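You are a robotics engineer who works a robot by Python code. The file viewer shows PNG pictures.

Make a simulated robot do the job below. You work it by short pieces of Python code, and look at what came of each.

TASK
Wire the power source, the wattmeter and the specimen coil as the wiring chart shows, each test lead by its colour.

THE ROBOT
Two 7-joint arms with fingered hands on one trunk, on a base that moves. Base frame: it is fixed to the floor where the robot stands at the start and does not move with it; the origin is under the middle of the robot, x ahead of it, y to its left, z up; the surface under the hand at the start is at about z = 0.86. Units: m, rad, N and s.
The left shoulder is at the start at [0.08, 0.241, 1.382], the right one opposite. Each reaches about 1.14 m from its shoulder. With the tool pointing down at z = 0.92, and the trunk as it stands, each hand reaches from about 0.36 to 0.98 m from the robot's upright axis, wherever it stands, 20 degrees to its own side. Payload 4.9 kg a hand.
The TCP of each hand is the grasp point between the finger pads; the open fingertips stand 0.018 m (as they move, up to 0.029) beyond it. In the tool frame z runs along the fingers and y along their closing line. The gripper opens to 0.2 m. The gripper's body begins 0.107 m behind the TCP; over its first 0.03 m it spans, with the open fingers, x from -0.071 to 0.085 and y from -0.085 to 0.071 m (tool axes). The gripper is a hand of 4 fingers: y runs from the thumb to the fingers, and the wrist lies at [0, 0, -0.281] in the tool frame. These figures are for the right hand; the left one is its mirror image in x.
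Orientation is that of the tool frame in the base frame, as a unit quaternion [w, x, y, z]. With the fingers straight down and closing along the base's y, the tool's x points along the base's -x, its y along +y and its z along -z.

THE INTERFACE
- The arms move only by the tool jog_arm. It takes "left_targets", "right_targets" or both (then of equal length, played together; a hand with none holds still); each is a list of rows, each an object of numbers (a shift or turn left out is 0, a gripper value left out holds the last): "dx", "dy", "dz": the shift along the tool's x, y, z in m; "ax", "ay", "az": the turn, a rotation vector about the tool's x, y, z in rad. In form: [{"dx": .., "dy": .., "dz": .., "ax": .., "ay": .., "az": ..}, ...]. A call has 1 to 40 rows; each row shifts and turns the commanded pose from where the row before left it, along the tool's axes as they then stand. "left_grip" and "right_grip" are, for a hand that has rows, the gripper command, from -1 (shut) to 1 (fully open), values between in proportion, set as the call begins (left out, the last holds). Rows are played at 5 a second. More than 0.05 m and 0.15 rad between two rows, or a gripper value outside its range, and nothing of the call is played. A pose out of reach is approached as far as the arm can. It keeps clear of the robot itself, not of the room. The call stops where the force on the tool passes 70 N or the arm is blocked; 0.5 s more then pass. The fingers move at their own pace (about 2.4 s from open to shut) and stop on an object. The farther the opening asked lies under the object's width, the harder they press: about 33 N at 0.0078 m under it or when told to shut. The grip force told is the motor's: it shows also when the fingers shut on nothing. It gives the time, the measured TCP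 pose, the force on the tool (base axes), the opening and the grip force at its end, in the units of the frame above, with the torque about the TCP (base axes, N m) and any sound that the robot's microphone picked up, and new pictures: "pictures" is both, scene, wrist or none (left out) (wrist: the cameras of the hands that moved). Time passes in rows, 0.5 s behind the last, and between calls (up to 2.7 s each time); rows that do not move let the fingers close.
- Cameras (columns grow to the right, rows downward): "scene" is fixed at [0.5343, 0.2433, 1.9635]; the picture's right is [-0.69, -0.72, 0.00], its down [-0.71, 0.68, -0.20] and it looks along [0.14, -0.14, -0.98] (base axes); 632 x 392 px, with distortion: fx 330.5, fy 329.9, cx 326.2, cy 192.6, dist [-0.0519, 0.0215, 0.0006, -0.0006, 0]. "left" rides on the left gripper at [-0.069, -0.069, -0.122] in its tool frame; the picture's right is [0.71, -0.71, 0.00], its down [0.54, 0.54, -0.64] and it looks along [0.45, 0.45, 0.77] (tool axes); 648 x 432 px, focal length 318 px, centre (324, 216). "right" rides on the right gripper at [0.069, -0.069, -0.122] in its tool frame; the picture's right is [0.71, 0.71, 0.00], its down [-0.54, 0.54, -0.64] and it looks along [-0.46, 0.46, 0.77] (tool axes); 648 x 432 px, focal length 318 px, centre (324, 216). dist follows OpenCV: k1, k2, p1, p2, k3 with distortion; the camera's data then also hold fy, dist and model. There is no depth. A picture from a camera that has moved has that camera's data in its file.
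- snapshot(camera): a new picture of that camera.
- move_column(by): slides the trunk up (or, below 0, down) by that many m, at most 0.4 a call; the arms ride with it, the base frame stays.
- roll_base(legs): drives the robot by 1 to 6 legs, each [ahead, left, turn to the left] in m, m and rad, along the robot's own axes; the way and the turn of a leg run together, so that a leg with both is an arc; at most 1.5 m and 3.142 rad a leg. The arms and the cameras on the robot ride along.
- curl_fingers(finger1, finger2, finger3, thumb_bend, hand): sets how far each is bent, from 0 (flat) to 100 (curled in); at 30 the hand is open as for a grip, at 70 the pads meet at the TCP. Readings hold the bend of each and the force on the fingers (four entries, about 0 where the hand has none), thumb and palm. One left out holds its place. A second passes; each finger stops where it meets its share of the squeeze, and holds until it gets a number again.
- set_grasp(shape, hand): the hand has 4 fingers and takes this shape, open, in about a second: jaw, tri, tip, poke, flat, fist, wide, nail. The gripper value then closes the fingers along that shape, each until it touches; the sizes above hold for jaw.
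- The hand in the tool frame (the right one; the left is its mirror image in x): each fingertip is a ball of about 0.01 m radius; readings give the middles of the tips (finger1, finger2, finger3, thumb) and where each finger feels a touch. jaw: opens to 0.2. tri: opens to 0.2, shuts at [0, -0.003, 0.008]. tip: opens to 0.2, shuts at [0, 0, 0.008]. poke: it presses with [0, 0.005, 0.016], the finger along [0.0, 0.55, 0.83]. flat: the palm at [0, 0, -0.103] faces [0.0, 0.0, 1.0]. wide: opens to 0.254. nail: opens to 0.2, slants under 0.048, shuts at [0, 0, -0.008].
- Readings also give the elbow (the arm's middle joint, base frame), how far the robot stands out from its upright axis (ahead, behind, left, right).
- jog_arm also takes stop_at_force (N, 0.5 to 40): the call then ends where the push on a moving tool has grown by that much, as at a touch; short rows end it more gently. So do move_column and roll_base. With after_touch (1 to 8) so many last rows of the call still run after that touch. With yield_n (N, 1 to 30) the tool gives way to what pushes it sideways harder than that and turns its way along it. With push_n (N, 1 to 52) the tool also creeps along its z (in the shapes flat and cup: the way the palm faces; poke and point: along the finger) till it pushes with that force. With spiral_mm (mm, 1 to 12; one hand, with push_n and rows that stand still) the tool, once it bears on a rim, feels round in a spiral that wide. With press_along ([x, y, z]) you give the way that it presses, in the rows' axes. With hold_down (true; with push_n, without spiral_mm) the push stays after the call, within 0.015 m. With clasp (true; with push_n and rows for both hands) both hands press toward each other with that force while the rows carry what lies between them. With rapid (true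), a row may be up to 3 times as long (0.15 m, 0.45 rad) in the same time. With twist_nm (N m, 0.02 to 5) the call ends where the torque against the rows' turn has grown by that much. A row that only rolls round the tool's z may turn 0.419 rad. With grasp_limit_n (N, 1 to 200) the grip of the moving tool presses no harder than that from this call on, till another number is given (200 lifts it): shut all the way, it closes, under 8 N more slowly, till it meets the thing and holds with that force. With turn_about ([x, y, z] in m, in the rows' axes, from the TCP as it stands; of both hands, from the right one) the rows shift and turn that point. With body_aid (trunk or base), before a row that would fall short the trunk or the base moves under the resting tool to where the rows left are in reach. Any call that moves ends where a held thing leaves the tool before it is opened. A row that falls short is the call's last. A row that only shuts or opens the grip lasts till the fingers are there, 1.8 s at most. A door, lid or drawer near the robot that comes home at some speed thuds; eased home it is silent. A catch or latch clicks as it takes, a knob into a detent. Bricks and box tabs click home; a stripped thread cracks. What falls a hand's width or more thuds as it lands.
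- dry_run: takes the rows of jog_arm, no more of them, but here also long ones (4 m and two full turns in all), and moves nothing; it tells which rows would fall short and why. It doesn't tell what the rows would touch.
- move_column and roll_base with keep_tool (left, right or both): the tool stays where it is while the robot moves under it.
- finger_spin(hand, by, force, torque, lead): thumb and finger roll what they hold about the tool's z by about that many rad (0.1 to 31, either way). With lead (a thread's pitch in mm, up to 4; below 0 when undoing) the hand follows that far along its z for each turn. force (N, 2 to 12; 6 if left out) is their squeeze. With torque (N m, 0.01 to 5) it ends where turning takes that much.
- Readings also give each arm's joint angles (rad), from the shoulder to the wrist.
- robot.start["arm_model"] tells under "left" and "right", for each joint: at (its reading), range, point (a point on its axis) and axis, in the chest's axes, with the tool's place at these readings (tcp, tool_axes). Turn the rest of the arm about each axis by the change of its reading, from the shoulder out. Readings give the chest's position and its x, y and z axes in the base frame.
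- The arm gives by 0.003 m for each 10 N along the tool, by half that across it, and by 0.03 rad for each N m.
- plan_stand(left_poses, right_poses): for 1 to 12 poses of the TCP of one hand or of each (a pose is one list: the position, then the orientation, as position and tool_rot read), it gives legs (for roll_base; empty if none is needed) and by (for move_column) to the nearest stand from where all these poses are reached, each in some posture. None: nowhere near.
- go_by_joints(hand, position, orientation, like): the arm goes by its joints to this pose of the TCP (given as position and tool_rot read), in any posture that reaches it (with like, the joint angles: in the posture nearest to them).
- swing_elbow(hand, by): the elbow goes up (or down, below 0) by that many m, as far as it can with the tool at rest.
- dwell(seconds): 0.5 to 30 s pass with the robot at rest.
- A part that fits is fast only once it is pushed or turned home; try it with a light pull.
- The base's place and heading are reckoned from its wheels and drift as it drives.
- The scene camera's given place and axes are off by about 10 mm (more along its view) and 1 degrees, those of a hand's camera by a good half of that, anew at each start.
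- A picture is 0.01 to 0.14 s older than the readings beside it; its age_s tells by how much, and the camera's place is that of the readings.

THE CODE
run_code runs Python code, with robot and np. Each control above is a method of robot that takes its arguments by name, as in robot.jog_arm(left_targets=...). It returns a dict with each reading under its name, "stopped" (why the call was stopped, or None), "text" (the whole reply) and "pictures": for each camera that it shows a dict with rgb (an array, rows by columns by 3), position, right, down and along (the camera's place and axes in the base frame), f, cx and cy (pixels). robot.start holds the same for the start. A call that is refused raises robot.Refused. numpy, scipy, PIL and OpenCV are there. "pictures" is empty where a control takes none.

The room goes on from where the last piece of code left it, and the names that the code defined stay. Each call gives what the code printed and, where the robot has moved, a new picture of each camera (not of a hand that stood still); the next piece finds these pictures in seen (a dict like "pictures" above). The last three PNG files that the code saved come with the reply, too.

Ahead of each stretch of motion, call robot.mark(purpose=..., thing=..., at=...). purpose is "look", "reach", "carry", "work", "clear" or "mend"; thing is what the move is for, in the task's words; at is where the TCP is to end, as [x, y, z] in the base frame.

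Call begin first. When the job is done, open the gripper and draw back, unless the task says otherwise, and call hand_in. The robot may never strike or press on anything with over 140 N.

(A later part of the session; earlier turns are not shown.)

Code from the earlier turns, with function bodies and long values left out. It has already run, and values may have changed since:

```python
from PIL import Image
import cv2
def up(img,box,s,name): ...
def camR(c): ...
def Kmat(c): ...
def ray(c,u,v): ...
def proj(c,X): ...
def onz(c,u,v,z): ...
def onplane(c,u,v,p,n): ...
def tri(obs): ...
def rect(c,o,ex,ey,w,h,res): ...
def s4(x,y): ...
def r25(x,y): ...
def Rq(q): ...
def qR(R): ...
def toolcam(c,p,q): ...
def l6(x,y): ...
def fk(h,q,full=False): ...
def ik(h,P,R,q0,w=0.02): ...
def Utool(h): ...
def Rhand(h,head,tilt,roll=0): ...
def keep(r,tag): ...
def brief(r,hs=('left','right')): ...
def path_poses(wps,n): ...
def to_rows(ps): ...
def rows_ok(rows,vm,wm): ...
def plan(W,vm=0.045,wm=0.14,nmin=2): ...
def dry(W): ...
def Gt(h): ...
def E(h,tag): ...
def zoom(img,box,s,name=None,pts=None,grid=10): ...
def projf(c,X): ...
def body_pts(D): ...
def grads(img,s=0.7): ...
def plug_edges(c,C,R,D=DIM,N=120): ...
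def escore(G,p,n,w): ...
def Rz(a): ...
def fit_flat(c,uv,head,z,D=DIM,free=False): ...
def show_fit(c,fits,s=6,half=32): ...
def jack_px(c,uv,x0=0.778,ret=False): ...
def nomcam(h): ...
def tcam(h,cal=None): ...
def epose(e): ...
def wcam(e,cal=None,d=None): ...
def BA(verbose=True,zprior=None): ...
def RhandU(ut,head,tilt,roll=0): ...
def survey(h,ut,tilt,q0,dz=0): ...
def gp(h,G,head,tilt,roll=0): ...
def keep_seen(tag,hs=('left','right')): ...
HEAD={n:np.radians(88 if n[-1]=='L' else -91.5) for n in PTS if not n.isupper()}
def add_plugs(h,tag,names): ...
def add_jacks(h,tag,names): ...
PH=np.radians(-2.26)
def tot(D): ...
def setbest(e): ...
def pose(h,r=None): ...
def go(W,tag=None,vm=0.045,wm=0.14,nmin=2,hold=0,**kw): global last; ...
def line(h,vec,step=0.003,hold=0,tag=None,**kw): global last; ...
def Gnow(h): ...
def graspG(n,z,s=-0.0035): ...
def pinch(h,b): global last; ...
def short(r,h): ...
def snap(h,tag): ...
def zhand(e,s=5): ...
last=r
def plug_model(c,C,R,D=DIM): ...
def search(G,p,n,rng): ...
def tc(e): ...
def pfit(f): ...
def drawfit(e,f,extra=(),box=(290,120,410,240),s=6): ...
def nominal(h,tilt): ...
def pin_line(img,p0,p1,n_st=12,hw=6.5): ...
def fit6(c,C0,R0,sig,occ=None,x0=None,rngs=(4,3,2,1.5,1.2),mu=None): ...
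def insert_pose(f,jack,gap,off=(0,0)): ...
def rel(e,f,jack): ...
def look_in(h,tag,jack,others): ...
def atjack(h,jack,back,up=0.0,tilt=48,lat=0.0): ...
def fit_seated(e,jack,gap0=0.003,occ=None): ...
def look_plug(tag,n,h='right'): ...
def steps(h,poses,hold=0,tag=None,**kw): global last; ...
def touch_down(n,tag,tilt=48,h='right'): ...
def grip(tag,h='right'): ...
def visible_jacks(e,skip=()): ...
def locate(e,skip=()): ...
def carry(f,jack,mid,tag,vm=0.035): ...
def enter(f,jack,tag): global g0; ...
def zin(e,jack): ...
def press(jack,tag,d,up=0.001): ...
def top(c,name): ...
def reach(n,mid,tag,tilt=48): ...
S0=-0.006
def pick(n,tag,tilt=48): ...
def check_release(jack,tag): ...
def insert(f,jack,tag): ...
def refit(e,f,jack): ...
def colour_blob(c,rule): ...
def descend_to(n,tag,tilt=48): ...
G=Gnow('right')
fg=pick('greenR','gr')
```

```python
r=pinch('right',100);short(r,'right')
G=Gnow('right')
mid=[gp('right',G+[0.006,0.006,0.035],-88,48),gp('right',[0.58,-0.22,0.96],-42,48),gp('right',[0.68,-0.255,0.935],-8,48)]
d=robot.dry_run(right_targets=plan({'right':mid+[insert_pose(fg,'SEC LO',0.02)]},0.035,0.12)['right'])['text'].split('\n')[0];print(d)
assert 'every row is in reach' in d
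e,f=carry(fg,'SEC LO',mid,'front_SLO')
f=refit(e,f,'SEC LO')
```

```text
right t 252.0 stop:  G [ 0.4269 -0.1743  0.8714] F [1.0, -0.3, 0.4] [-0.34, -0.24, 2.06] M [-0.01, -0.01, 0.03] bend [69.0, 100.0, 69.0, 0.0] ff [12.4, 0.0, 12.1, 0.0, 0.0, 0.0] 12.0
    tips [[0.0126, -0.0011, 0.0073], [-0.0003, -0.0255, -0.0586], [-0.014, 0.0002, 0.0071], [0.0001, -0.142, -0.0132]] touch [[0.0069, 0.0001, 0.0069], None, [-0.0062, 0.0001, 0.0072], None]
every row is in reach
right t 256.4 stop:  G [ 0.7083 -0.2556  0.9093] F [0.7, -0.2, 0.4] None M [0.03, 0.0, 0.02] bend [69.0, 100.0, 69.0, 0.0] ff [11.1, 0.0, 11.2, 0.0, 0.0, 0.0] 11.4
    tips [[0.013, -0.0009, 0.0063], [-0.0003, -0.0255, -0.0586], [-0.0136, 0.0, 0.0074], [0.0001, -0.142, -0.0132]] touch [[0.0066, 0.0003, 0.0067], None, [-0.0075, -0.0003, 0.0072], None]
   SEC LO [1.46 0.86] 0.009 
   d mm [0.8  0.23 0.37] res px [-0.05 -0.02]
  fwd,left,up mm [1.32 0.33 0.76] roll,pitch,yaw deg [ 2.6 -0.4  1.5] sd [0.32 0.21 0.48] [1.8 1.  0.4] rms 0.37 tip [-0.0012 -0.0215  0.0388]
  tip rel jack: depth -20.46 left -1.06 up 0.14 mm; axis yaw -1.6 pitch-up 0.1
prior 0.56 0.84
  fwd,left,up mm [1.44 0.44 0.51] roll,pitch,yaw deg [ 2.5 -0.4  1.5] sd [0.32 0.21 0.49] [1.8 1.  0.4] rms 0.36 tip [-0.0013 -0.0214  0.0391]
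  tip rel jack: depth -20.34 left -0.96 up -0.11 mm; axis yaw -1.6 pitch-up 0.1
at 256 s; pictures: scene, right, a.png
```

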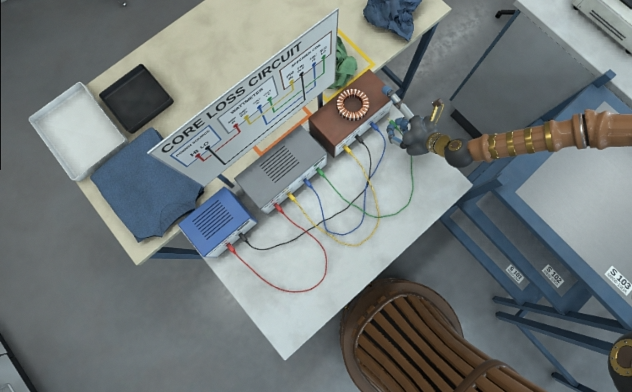

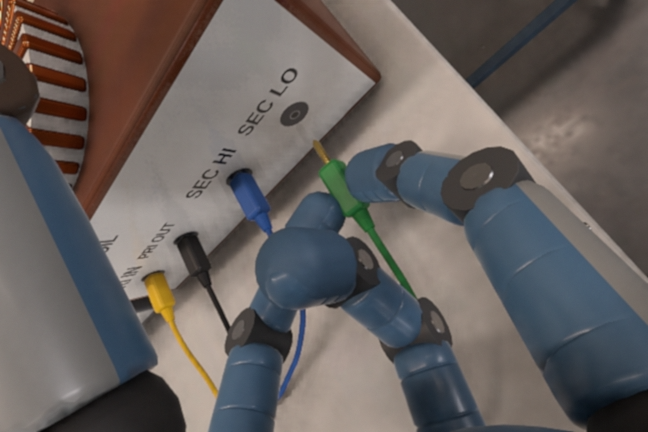

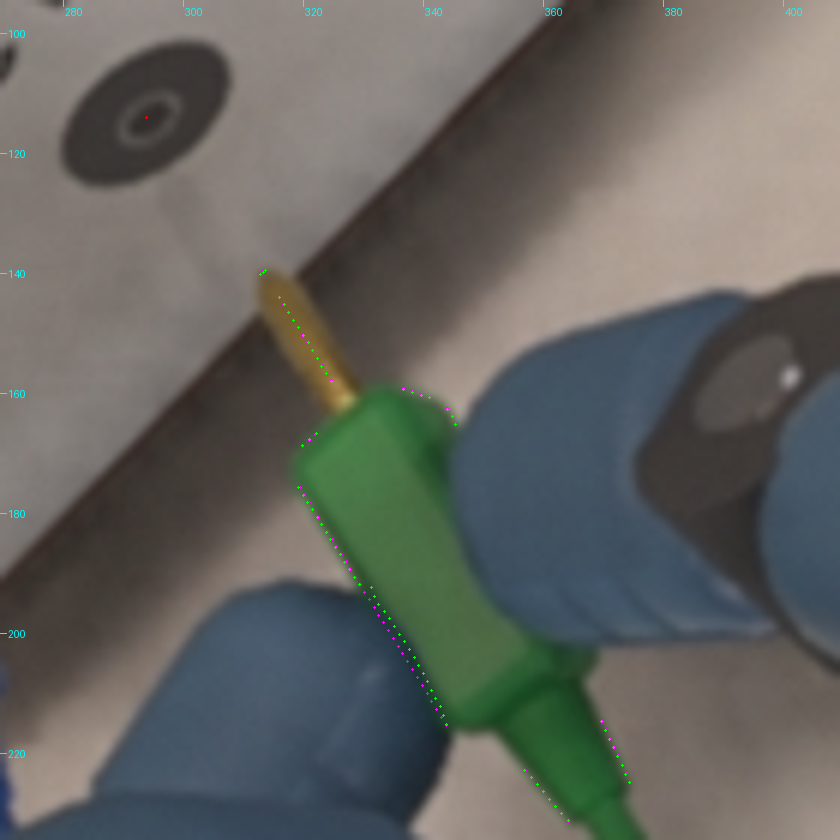

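```python
print(insert(f,'SEC LO','SLO'))
```

```text
right t 259.1 stop:  G [ 0.739  -0.2565  0.909 ] F [-3.5, -0.3, 0.9] None M [0.0, 0.01, 0.01] bend [69.0, 100.0, 69.0, 0.0] ff [12.5, 0.0, 12.4, 0.1, 0.0, 0.1] 12.5
    tips [[0.0128, 0.0022, 0.0073], [-0.0003, -0.0255, -0.0586], [-0.0137, 0.0018, 0.0056], [0.0001, -0.142, -0.0132]] touch [[0.0052, 0.0024, 0.0061], None, [-0.0077, 0.0011, 0.0073], None]
  tip rel jack: depth 9.52 left 0.29 up -0.88 mm; axis yaw 0.2 pitch-up 0.0
right t 260.6 stop:  G [ 0.7525 -0.2559  0.9113] F [-15.5, 0.2, 3.7] None M [0.02, 0.08, -0.06] bend [69.0, 100.0, 70.0, 0.0] ff [16.1, 0.0, 15.0, 0.0, 0.1, 0.1] 15.5
    tips [[0.0139, 0.0049, 0.0061], [-0.0003, -0.0255, -0.0586], [-0.012, 0.0054, 0.0055], [0.0001, -0.142, -0.0132]] touch [[0.0078, 0.0049, 0.006], None, [-0.0058, 0.0049, 0.0053], None]
   > heard: snap
  fwd,left,up mm [0.88 0.23 0.29] roll,pitch,yaw deg [16.9 -0.9  0.1] sd [0.29 0.18 0.42] [1.6 2.6 0.7] rms 0.58 tip [ 0.7853 -0.2579  0.9054]
right t 261.9 stop:  G [ 0.7466 -0.2553  0.907 ] F [5.7, -0.8, -0.4] [4.02, -0.27, -0.63] M [-0.01, 0.0, -0.01] bend [69.0, 100.0, 70.0, 0.0] ff [9.5, 0.1, 9.3, 0.1, 0.0, 0.0] 9.4
    tips [[0.0137, -0.0009, 0.0072], [-0.0003, -0.0255, -0.0586], [-0.0131, -0.0007, 0.0057], [0.0001, -0.142, -0.0132]] touch [[0.0071, -0.0012, 0.0066], None, [-0.0065, -0.0011, 0.0064], None]
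right t 263.1 stop:  G [ 0.7434 -0.2557  0.9079] F [0.8, -0.6, 0.5] [1.29, -0.04, -0.61] M [0.01, -0.02, 0.0] bend [67.0, 100.0, 67.0, 0.0] ff [0.0, 0.1, 0.0, 0.0, 0.0, 0.0] 0.1
    tips [[0.0187, -0.0003, 0.0084], [-0.0003, -0.0255, -0.0586], [-0.0163, 0.0004, 0.0081], [0.0001, -0.142, -0.0132]] touch None
  fwd,left,up mm [ 1.88 -0.12  0.05] roll,pitch,yaw deg [1.  1.3 0.5] sd [0.38 0.17 0.41] [1.8 2.5 1. ] rms 0.41 tip [ 0.7863 -0.258   0.9039]
True
at 263 s; pictures: scene, right, c.png, a.png, b.png
```

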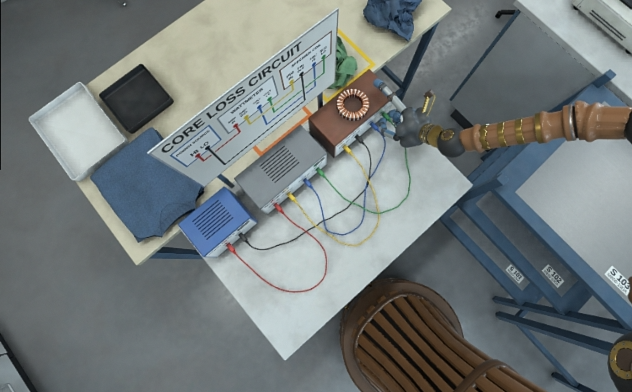

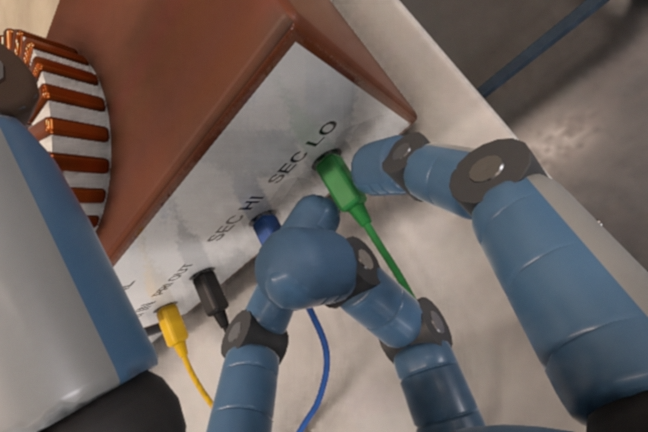

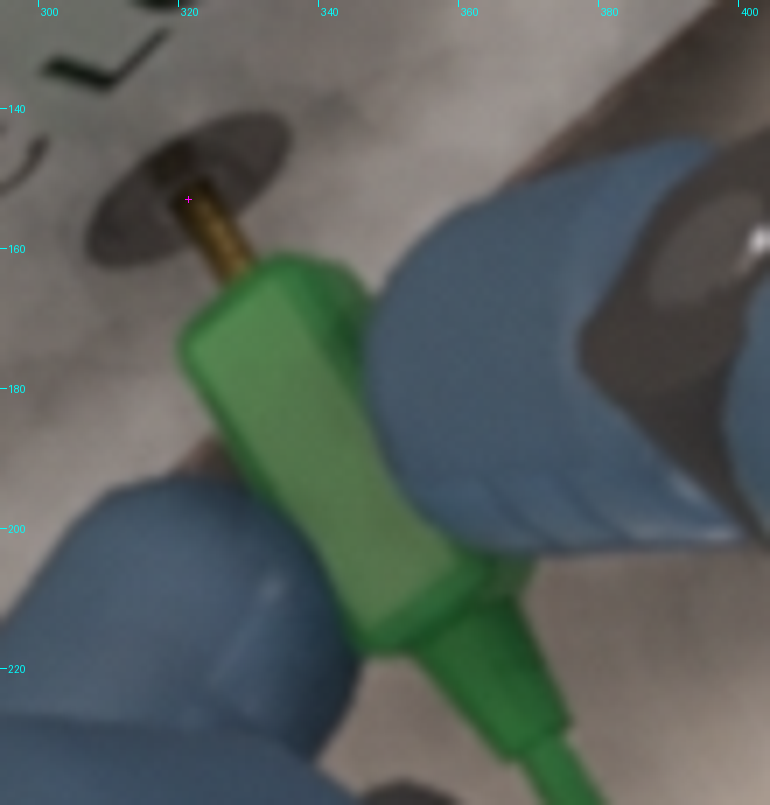

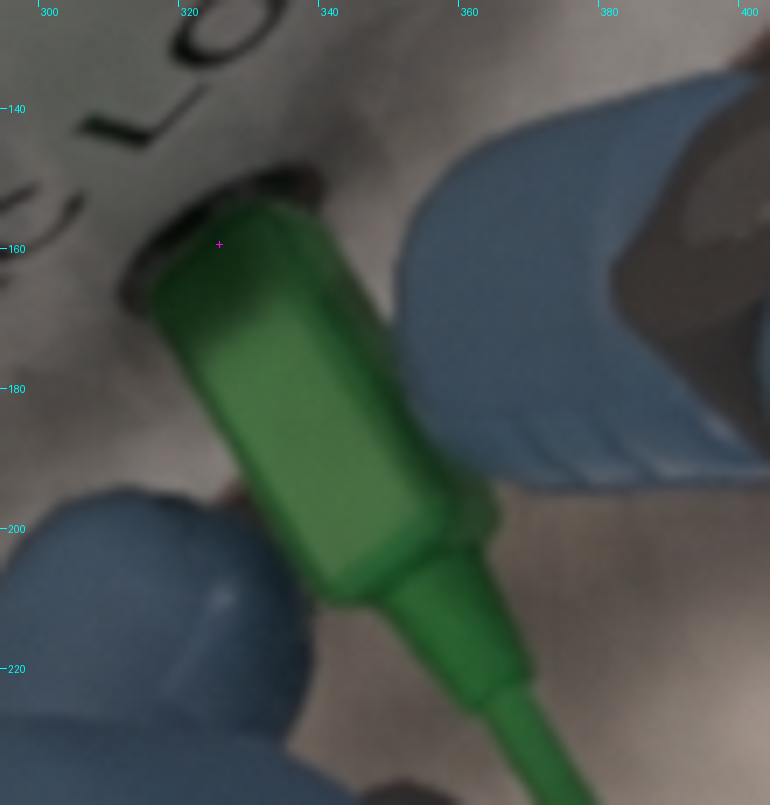

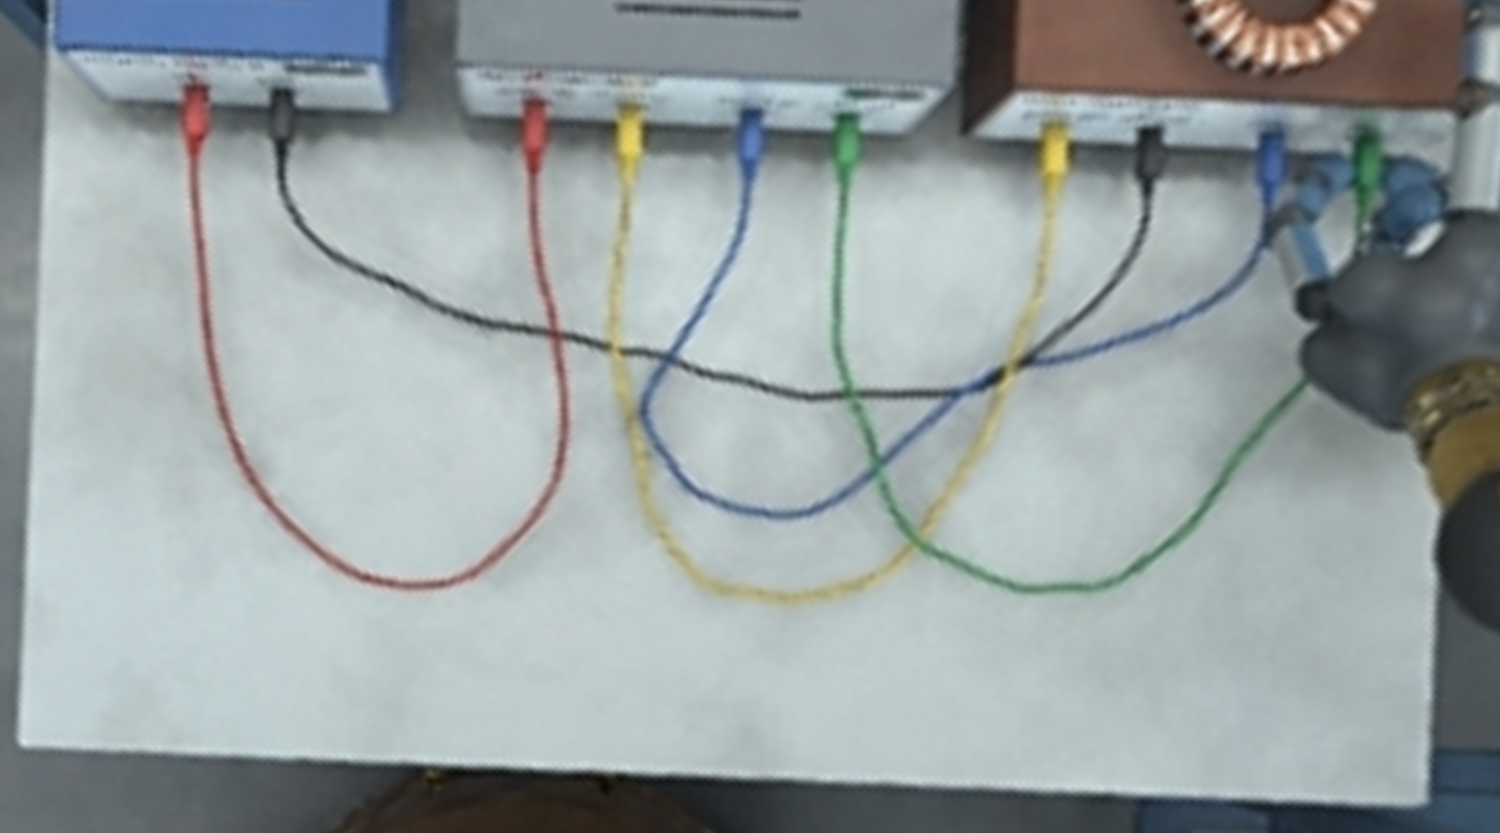

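```python
ims=[robot.snapshot(camera='scene')['pictures']['scene']['rgb'].astype(np.float32) for _ in range(4)]
im=np.mean(ims,0).astype(np.uint8)
src=np.float32([[147,151],[338,8],[337,87],[189,201]])
dst=np.float32([[0,0],[1500,0],[1500,640],[0,640]])
H=cv2.getPerspectiveTransform(src,dst)
Image.fromarray(cv2.warpPerspective(im,H,(1500,640),flags=cv2.INTER_CUBIC)).save('a.png')
w=robot.snapshot(camera='right')['pictures']['right']['rgb']
Image.fromarray(w[130:380,110:400]).resize((1160,1000),Image.BICUBIC).save('b.png')
```

```text
at 263 s; pictures: a.png, b.png
```

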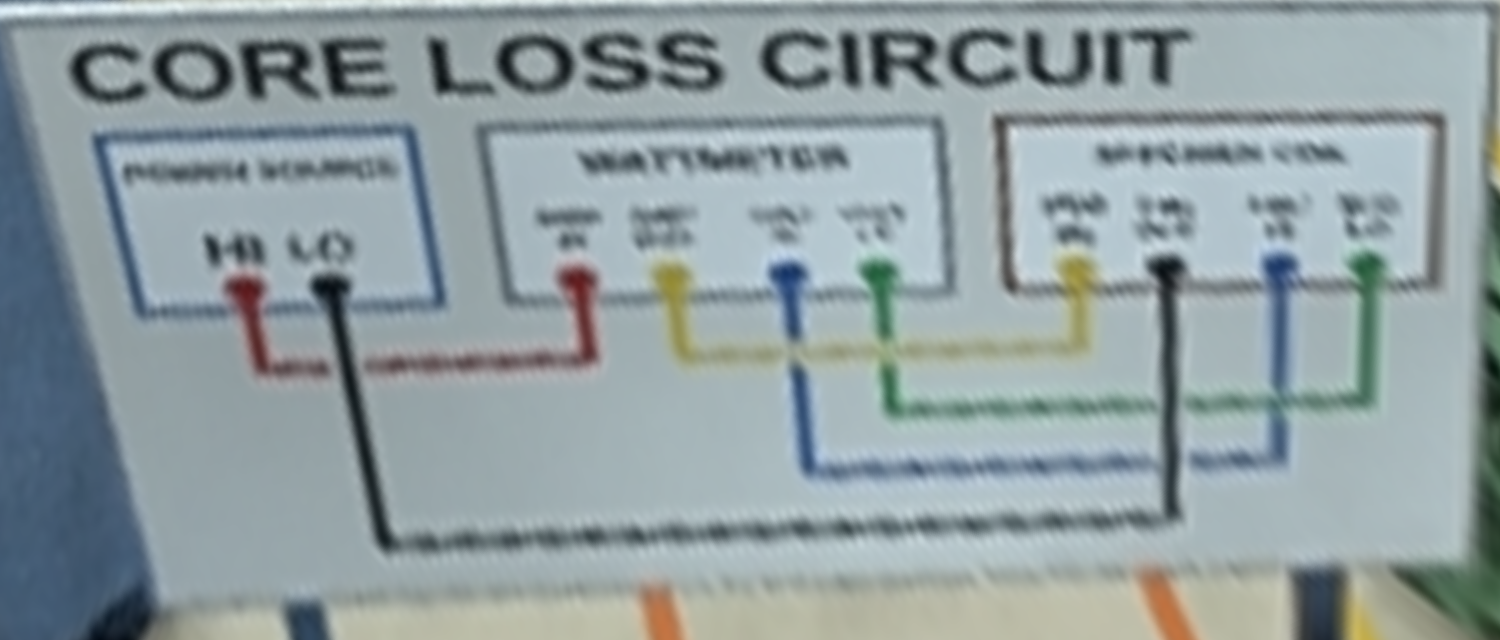

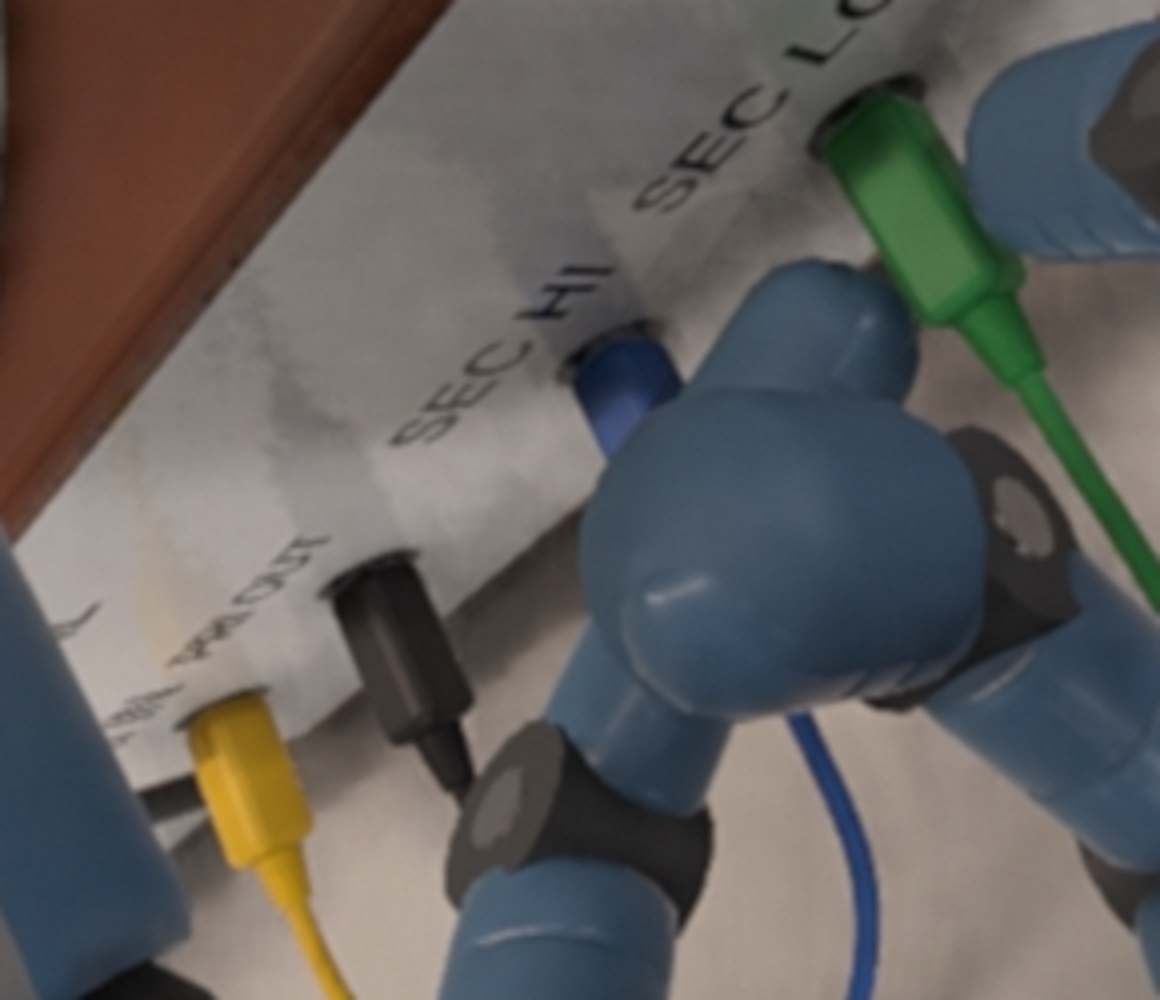

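```python
G=Gnow('right');hd=np.degrees(PH)
end=gp('right',[0.58,-0.27,1.10],hd,44)
W1={'right':[gp('right',G+[-0.006,0,0.026],hd,48),gp('right',[0.66,-0.26,1.02],hd,48)]}
d=robot.dry_run(right_targets=plan({'right':W1['right']+[end]})['right'])['text'].split('\n')[0];print(d)
assert 'every row is in reach' in d
robot.mark(purpose="clear",thing="green test lead in SEC LO",at=list(map(float,end[0])))
r=go(W1);short(r,'right')
assert not r['stopped']
r=go({'right':[end]},vm=0.022,right_grip=1);short(r,'right')
print(r['text'][:900])
top(robot.snapshot(camera='scene')['pictures']['scene'],'b.png')
```

```text
every row is in reach
right t 265.1 stop:  G [ 0.6605 -0.2605  1.0213] F [-0.2, 0.1, 0.0] None M [0.02, -0.02, 0.0] bend [67.0, 100.0, 67.0, 0.0] ff [0.1, 0.0, 0.1, 0.0, 0.1, 0.0] 0.0
    tips [[0.0187, -0.0003, 0.0084], [-0.0003, -0.0255, -0.0586], [-0.0163, 0.0004, 0.0081], [0.0001, -0.142, -0.0132]] touch None
right t 267.1 stop:  G [ 0.5783 -0.2692  1.0994] F [-0.2, 0.6, -0.6] None M [0.01, -0.01, 0.03] bend [11.0, 12.0, 11.0, 0.0] ff [0.0, 0.1, 0.0, 0.0, 0.0, 0.0] 0.1
    tips [[0.1381, -0.0001, -0.0087], [0.0003, 0.1371, -0.0093], [-0.137, 0.0, -0.0099], [-0.0005, -0.1366, -0.0121]] touch None
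time_s: 267.1
left_position: [0.5173, 0.9008, 1.0676]
left_tool_rot: [0.096, -0.419, 0.902, 0.042]
left_ft_force: [-0.4, 0.0, 0.6]
left_moment: [-0.02, 0.02, -0.03]
left_opening: 0.2534
left_finger_force: 0.1
left_shape: wide
left_bend: [11.0, 11.0, 11.0, 0.0]
left_finger forces: [0.0, 0.0, 0.0, 0.0, 0.0, 0.1]
left_fingertips: [[-0.138, -0.0004, -0.0094], [-0.0004, 0.138, -0.0088], [0.138, -0.0004, -0.0089], [-0.0006, -0.1365, -0.0115]]
left_joint angles: [1.614, 1.714, -1.946, 1.915, -1.773, 1.086, -0.337]
left_elbow: [0.1002, 0.919, 1.5035]
right_position: [0.5727, -0.269, 1.1051]
right_tool_rot: [0.262, -0.642, 0.669, -0.269]
right_ft_force: [-0.2, 0.6, -0.6]
right_moment: [0.01, -0.01, 0.03]
right_opening: 0.2529
right_finger_force: 0.1
right_shape: wide
right_bend: [11.0, 12.0, 11.0, 0.0]
right_finger forces: [0.0, 0.1, 0.0, 0.0, 0.0, 0.0]
right_fingertips: [[0.1381, -0.0001, -0.008
at 267 s; pictures: scene, right, b.png
```

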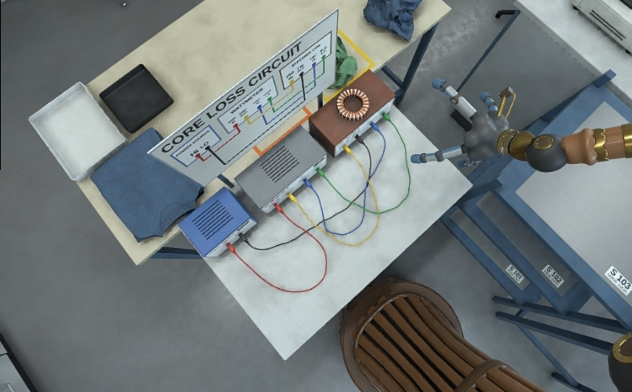

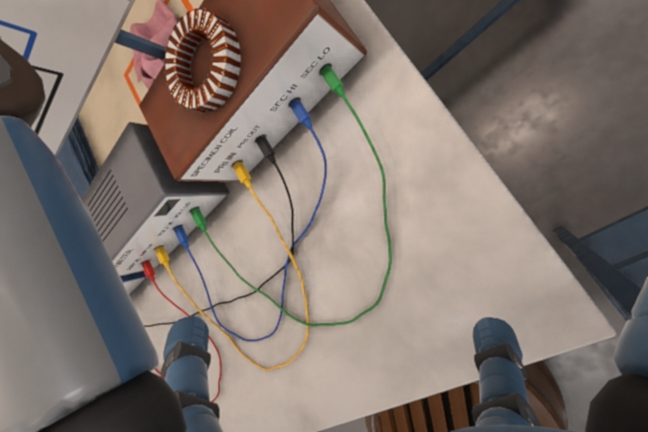

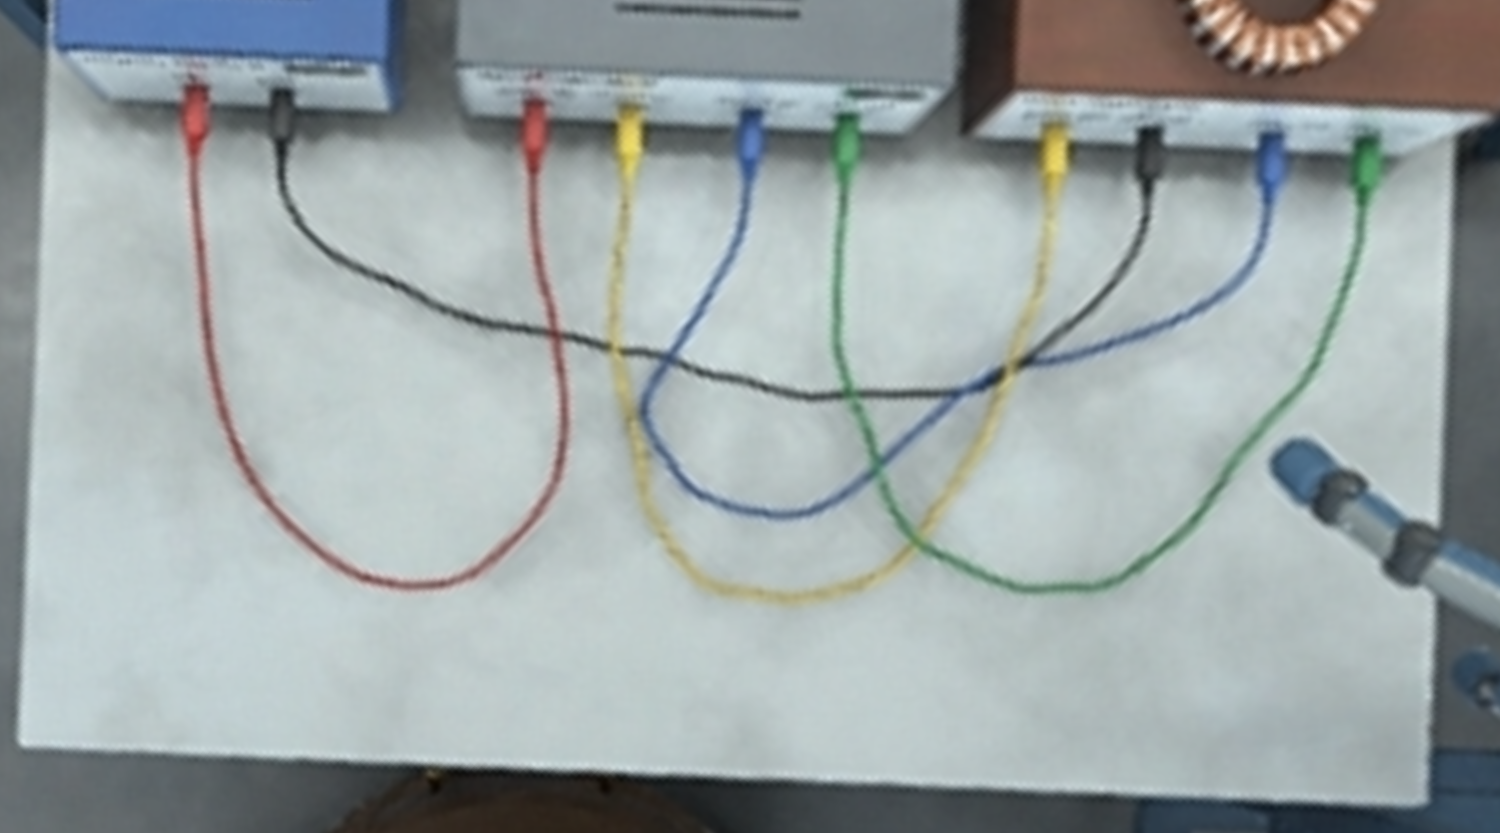

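```python
a=robot.start['pictures']['scene']['rgb'];b=robot.snapshot(camera='scene')['pictures']['scene']['rgb']
Image.fromarray(np.vstack([a,b])).resize((1106,1372),Image.BICUBIC).save('a.png')
```

```text
at 267 s; pictures: a.png
```

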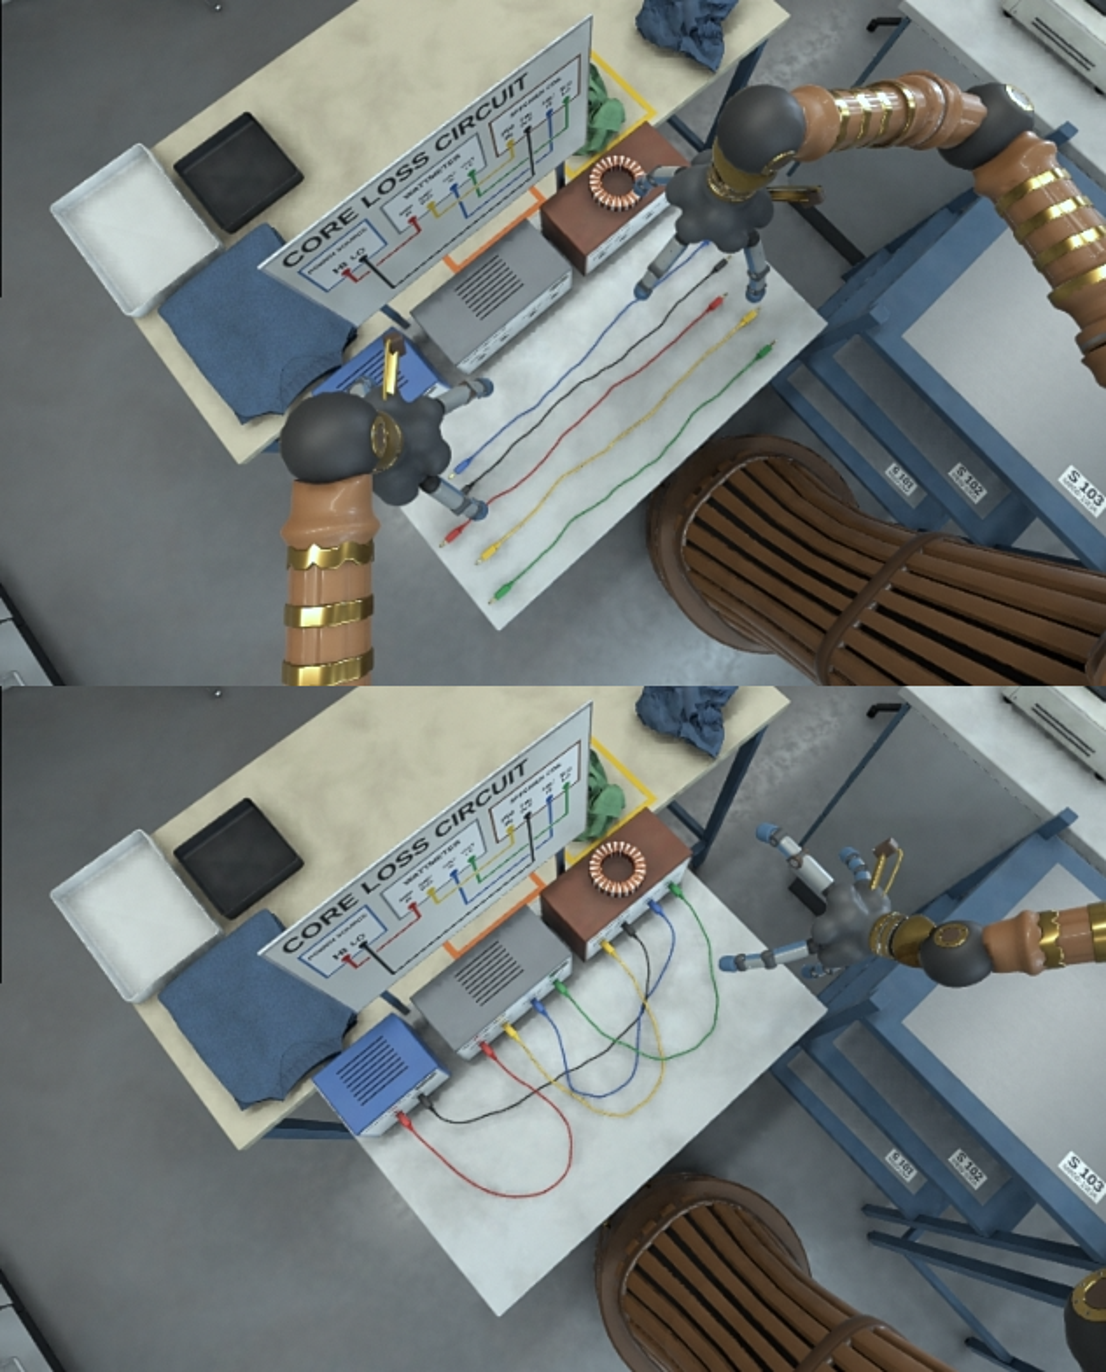

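Request:
hand_in()

```text
Handed in.
```

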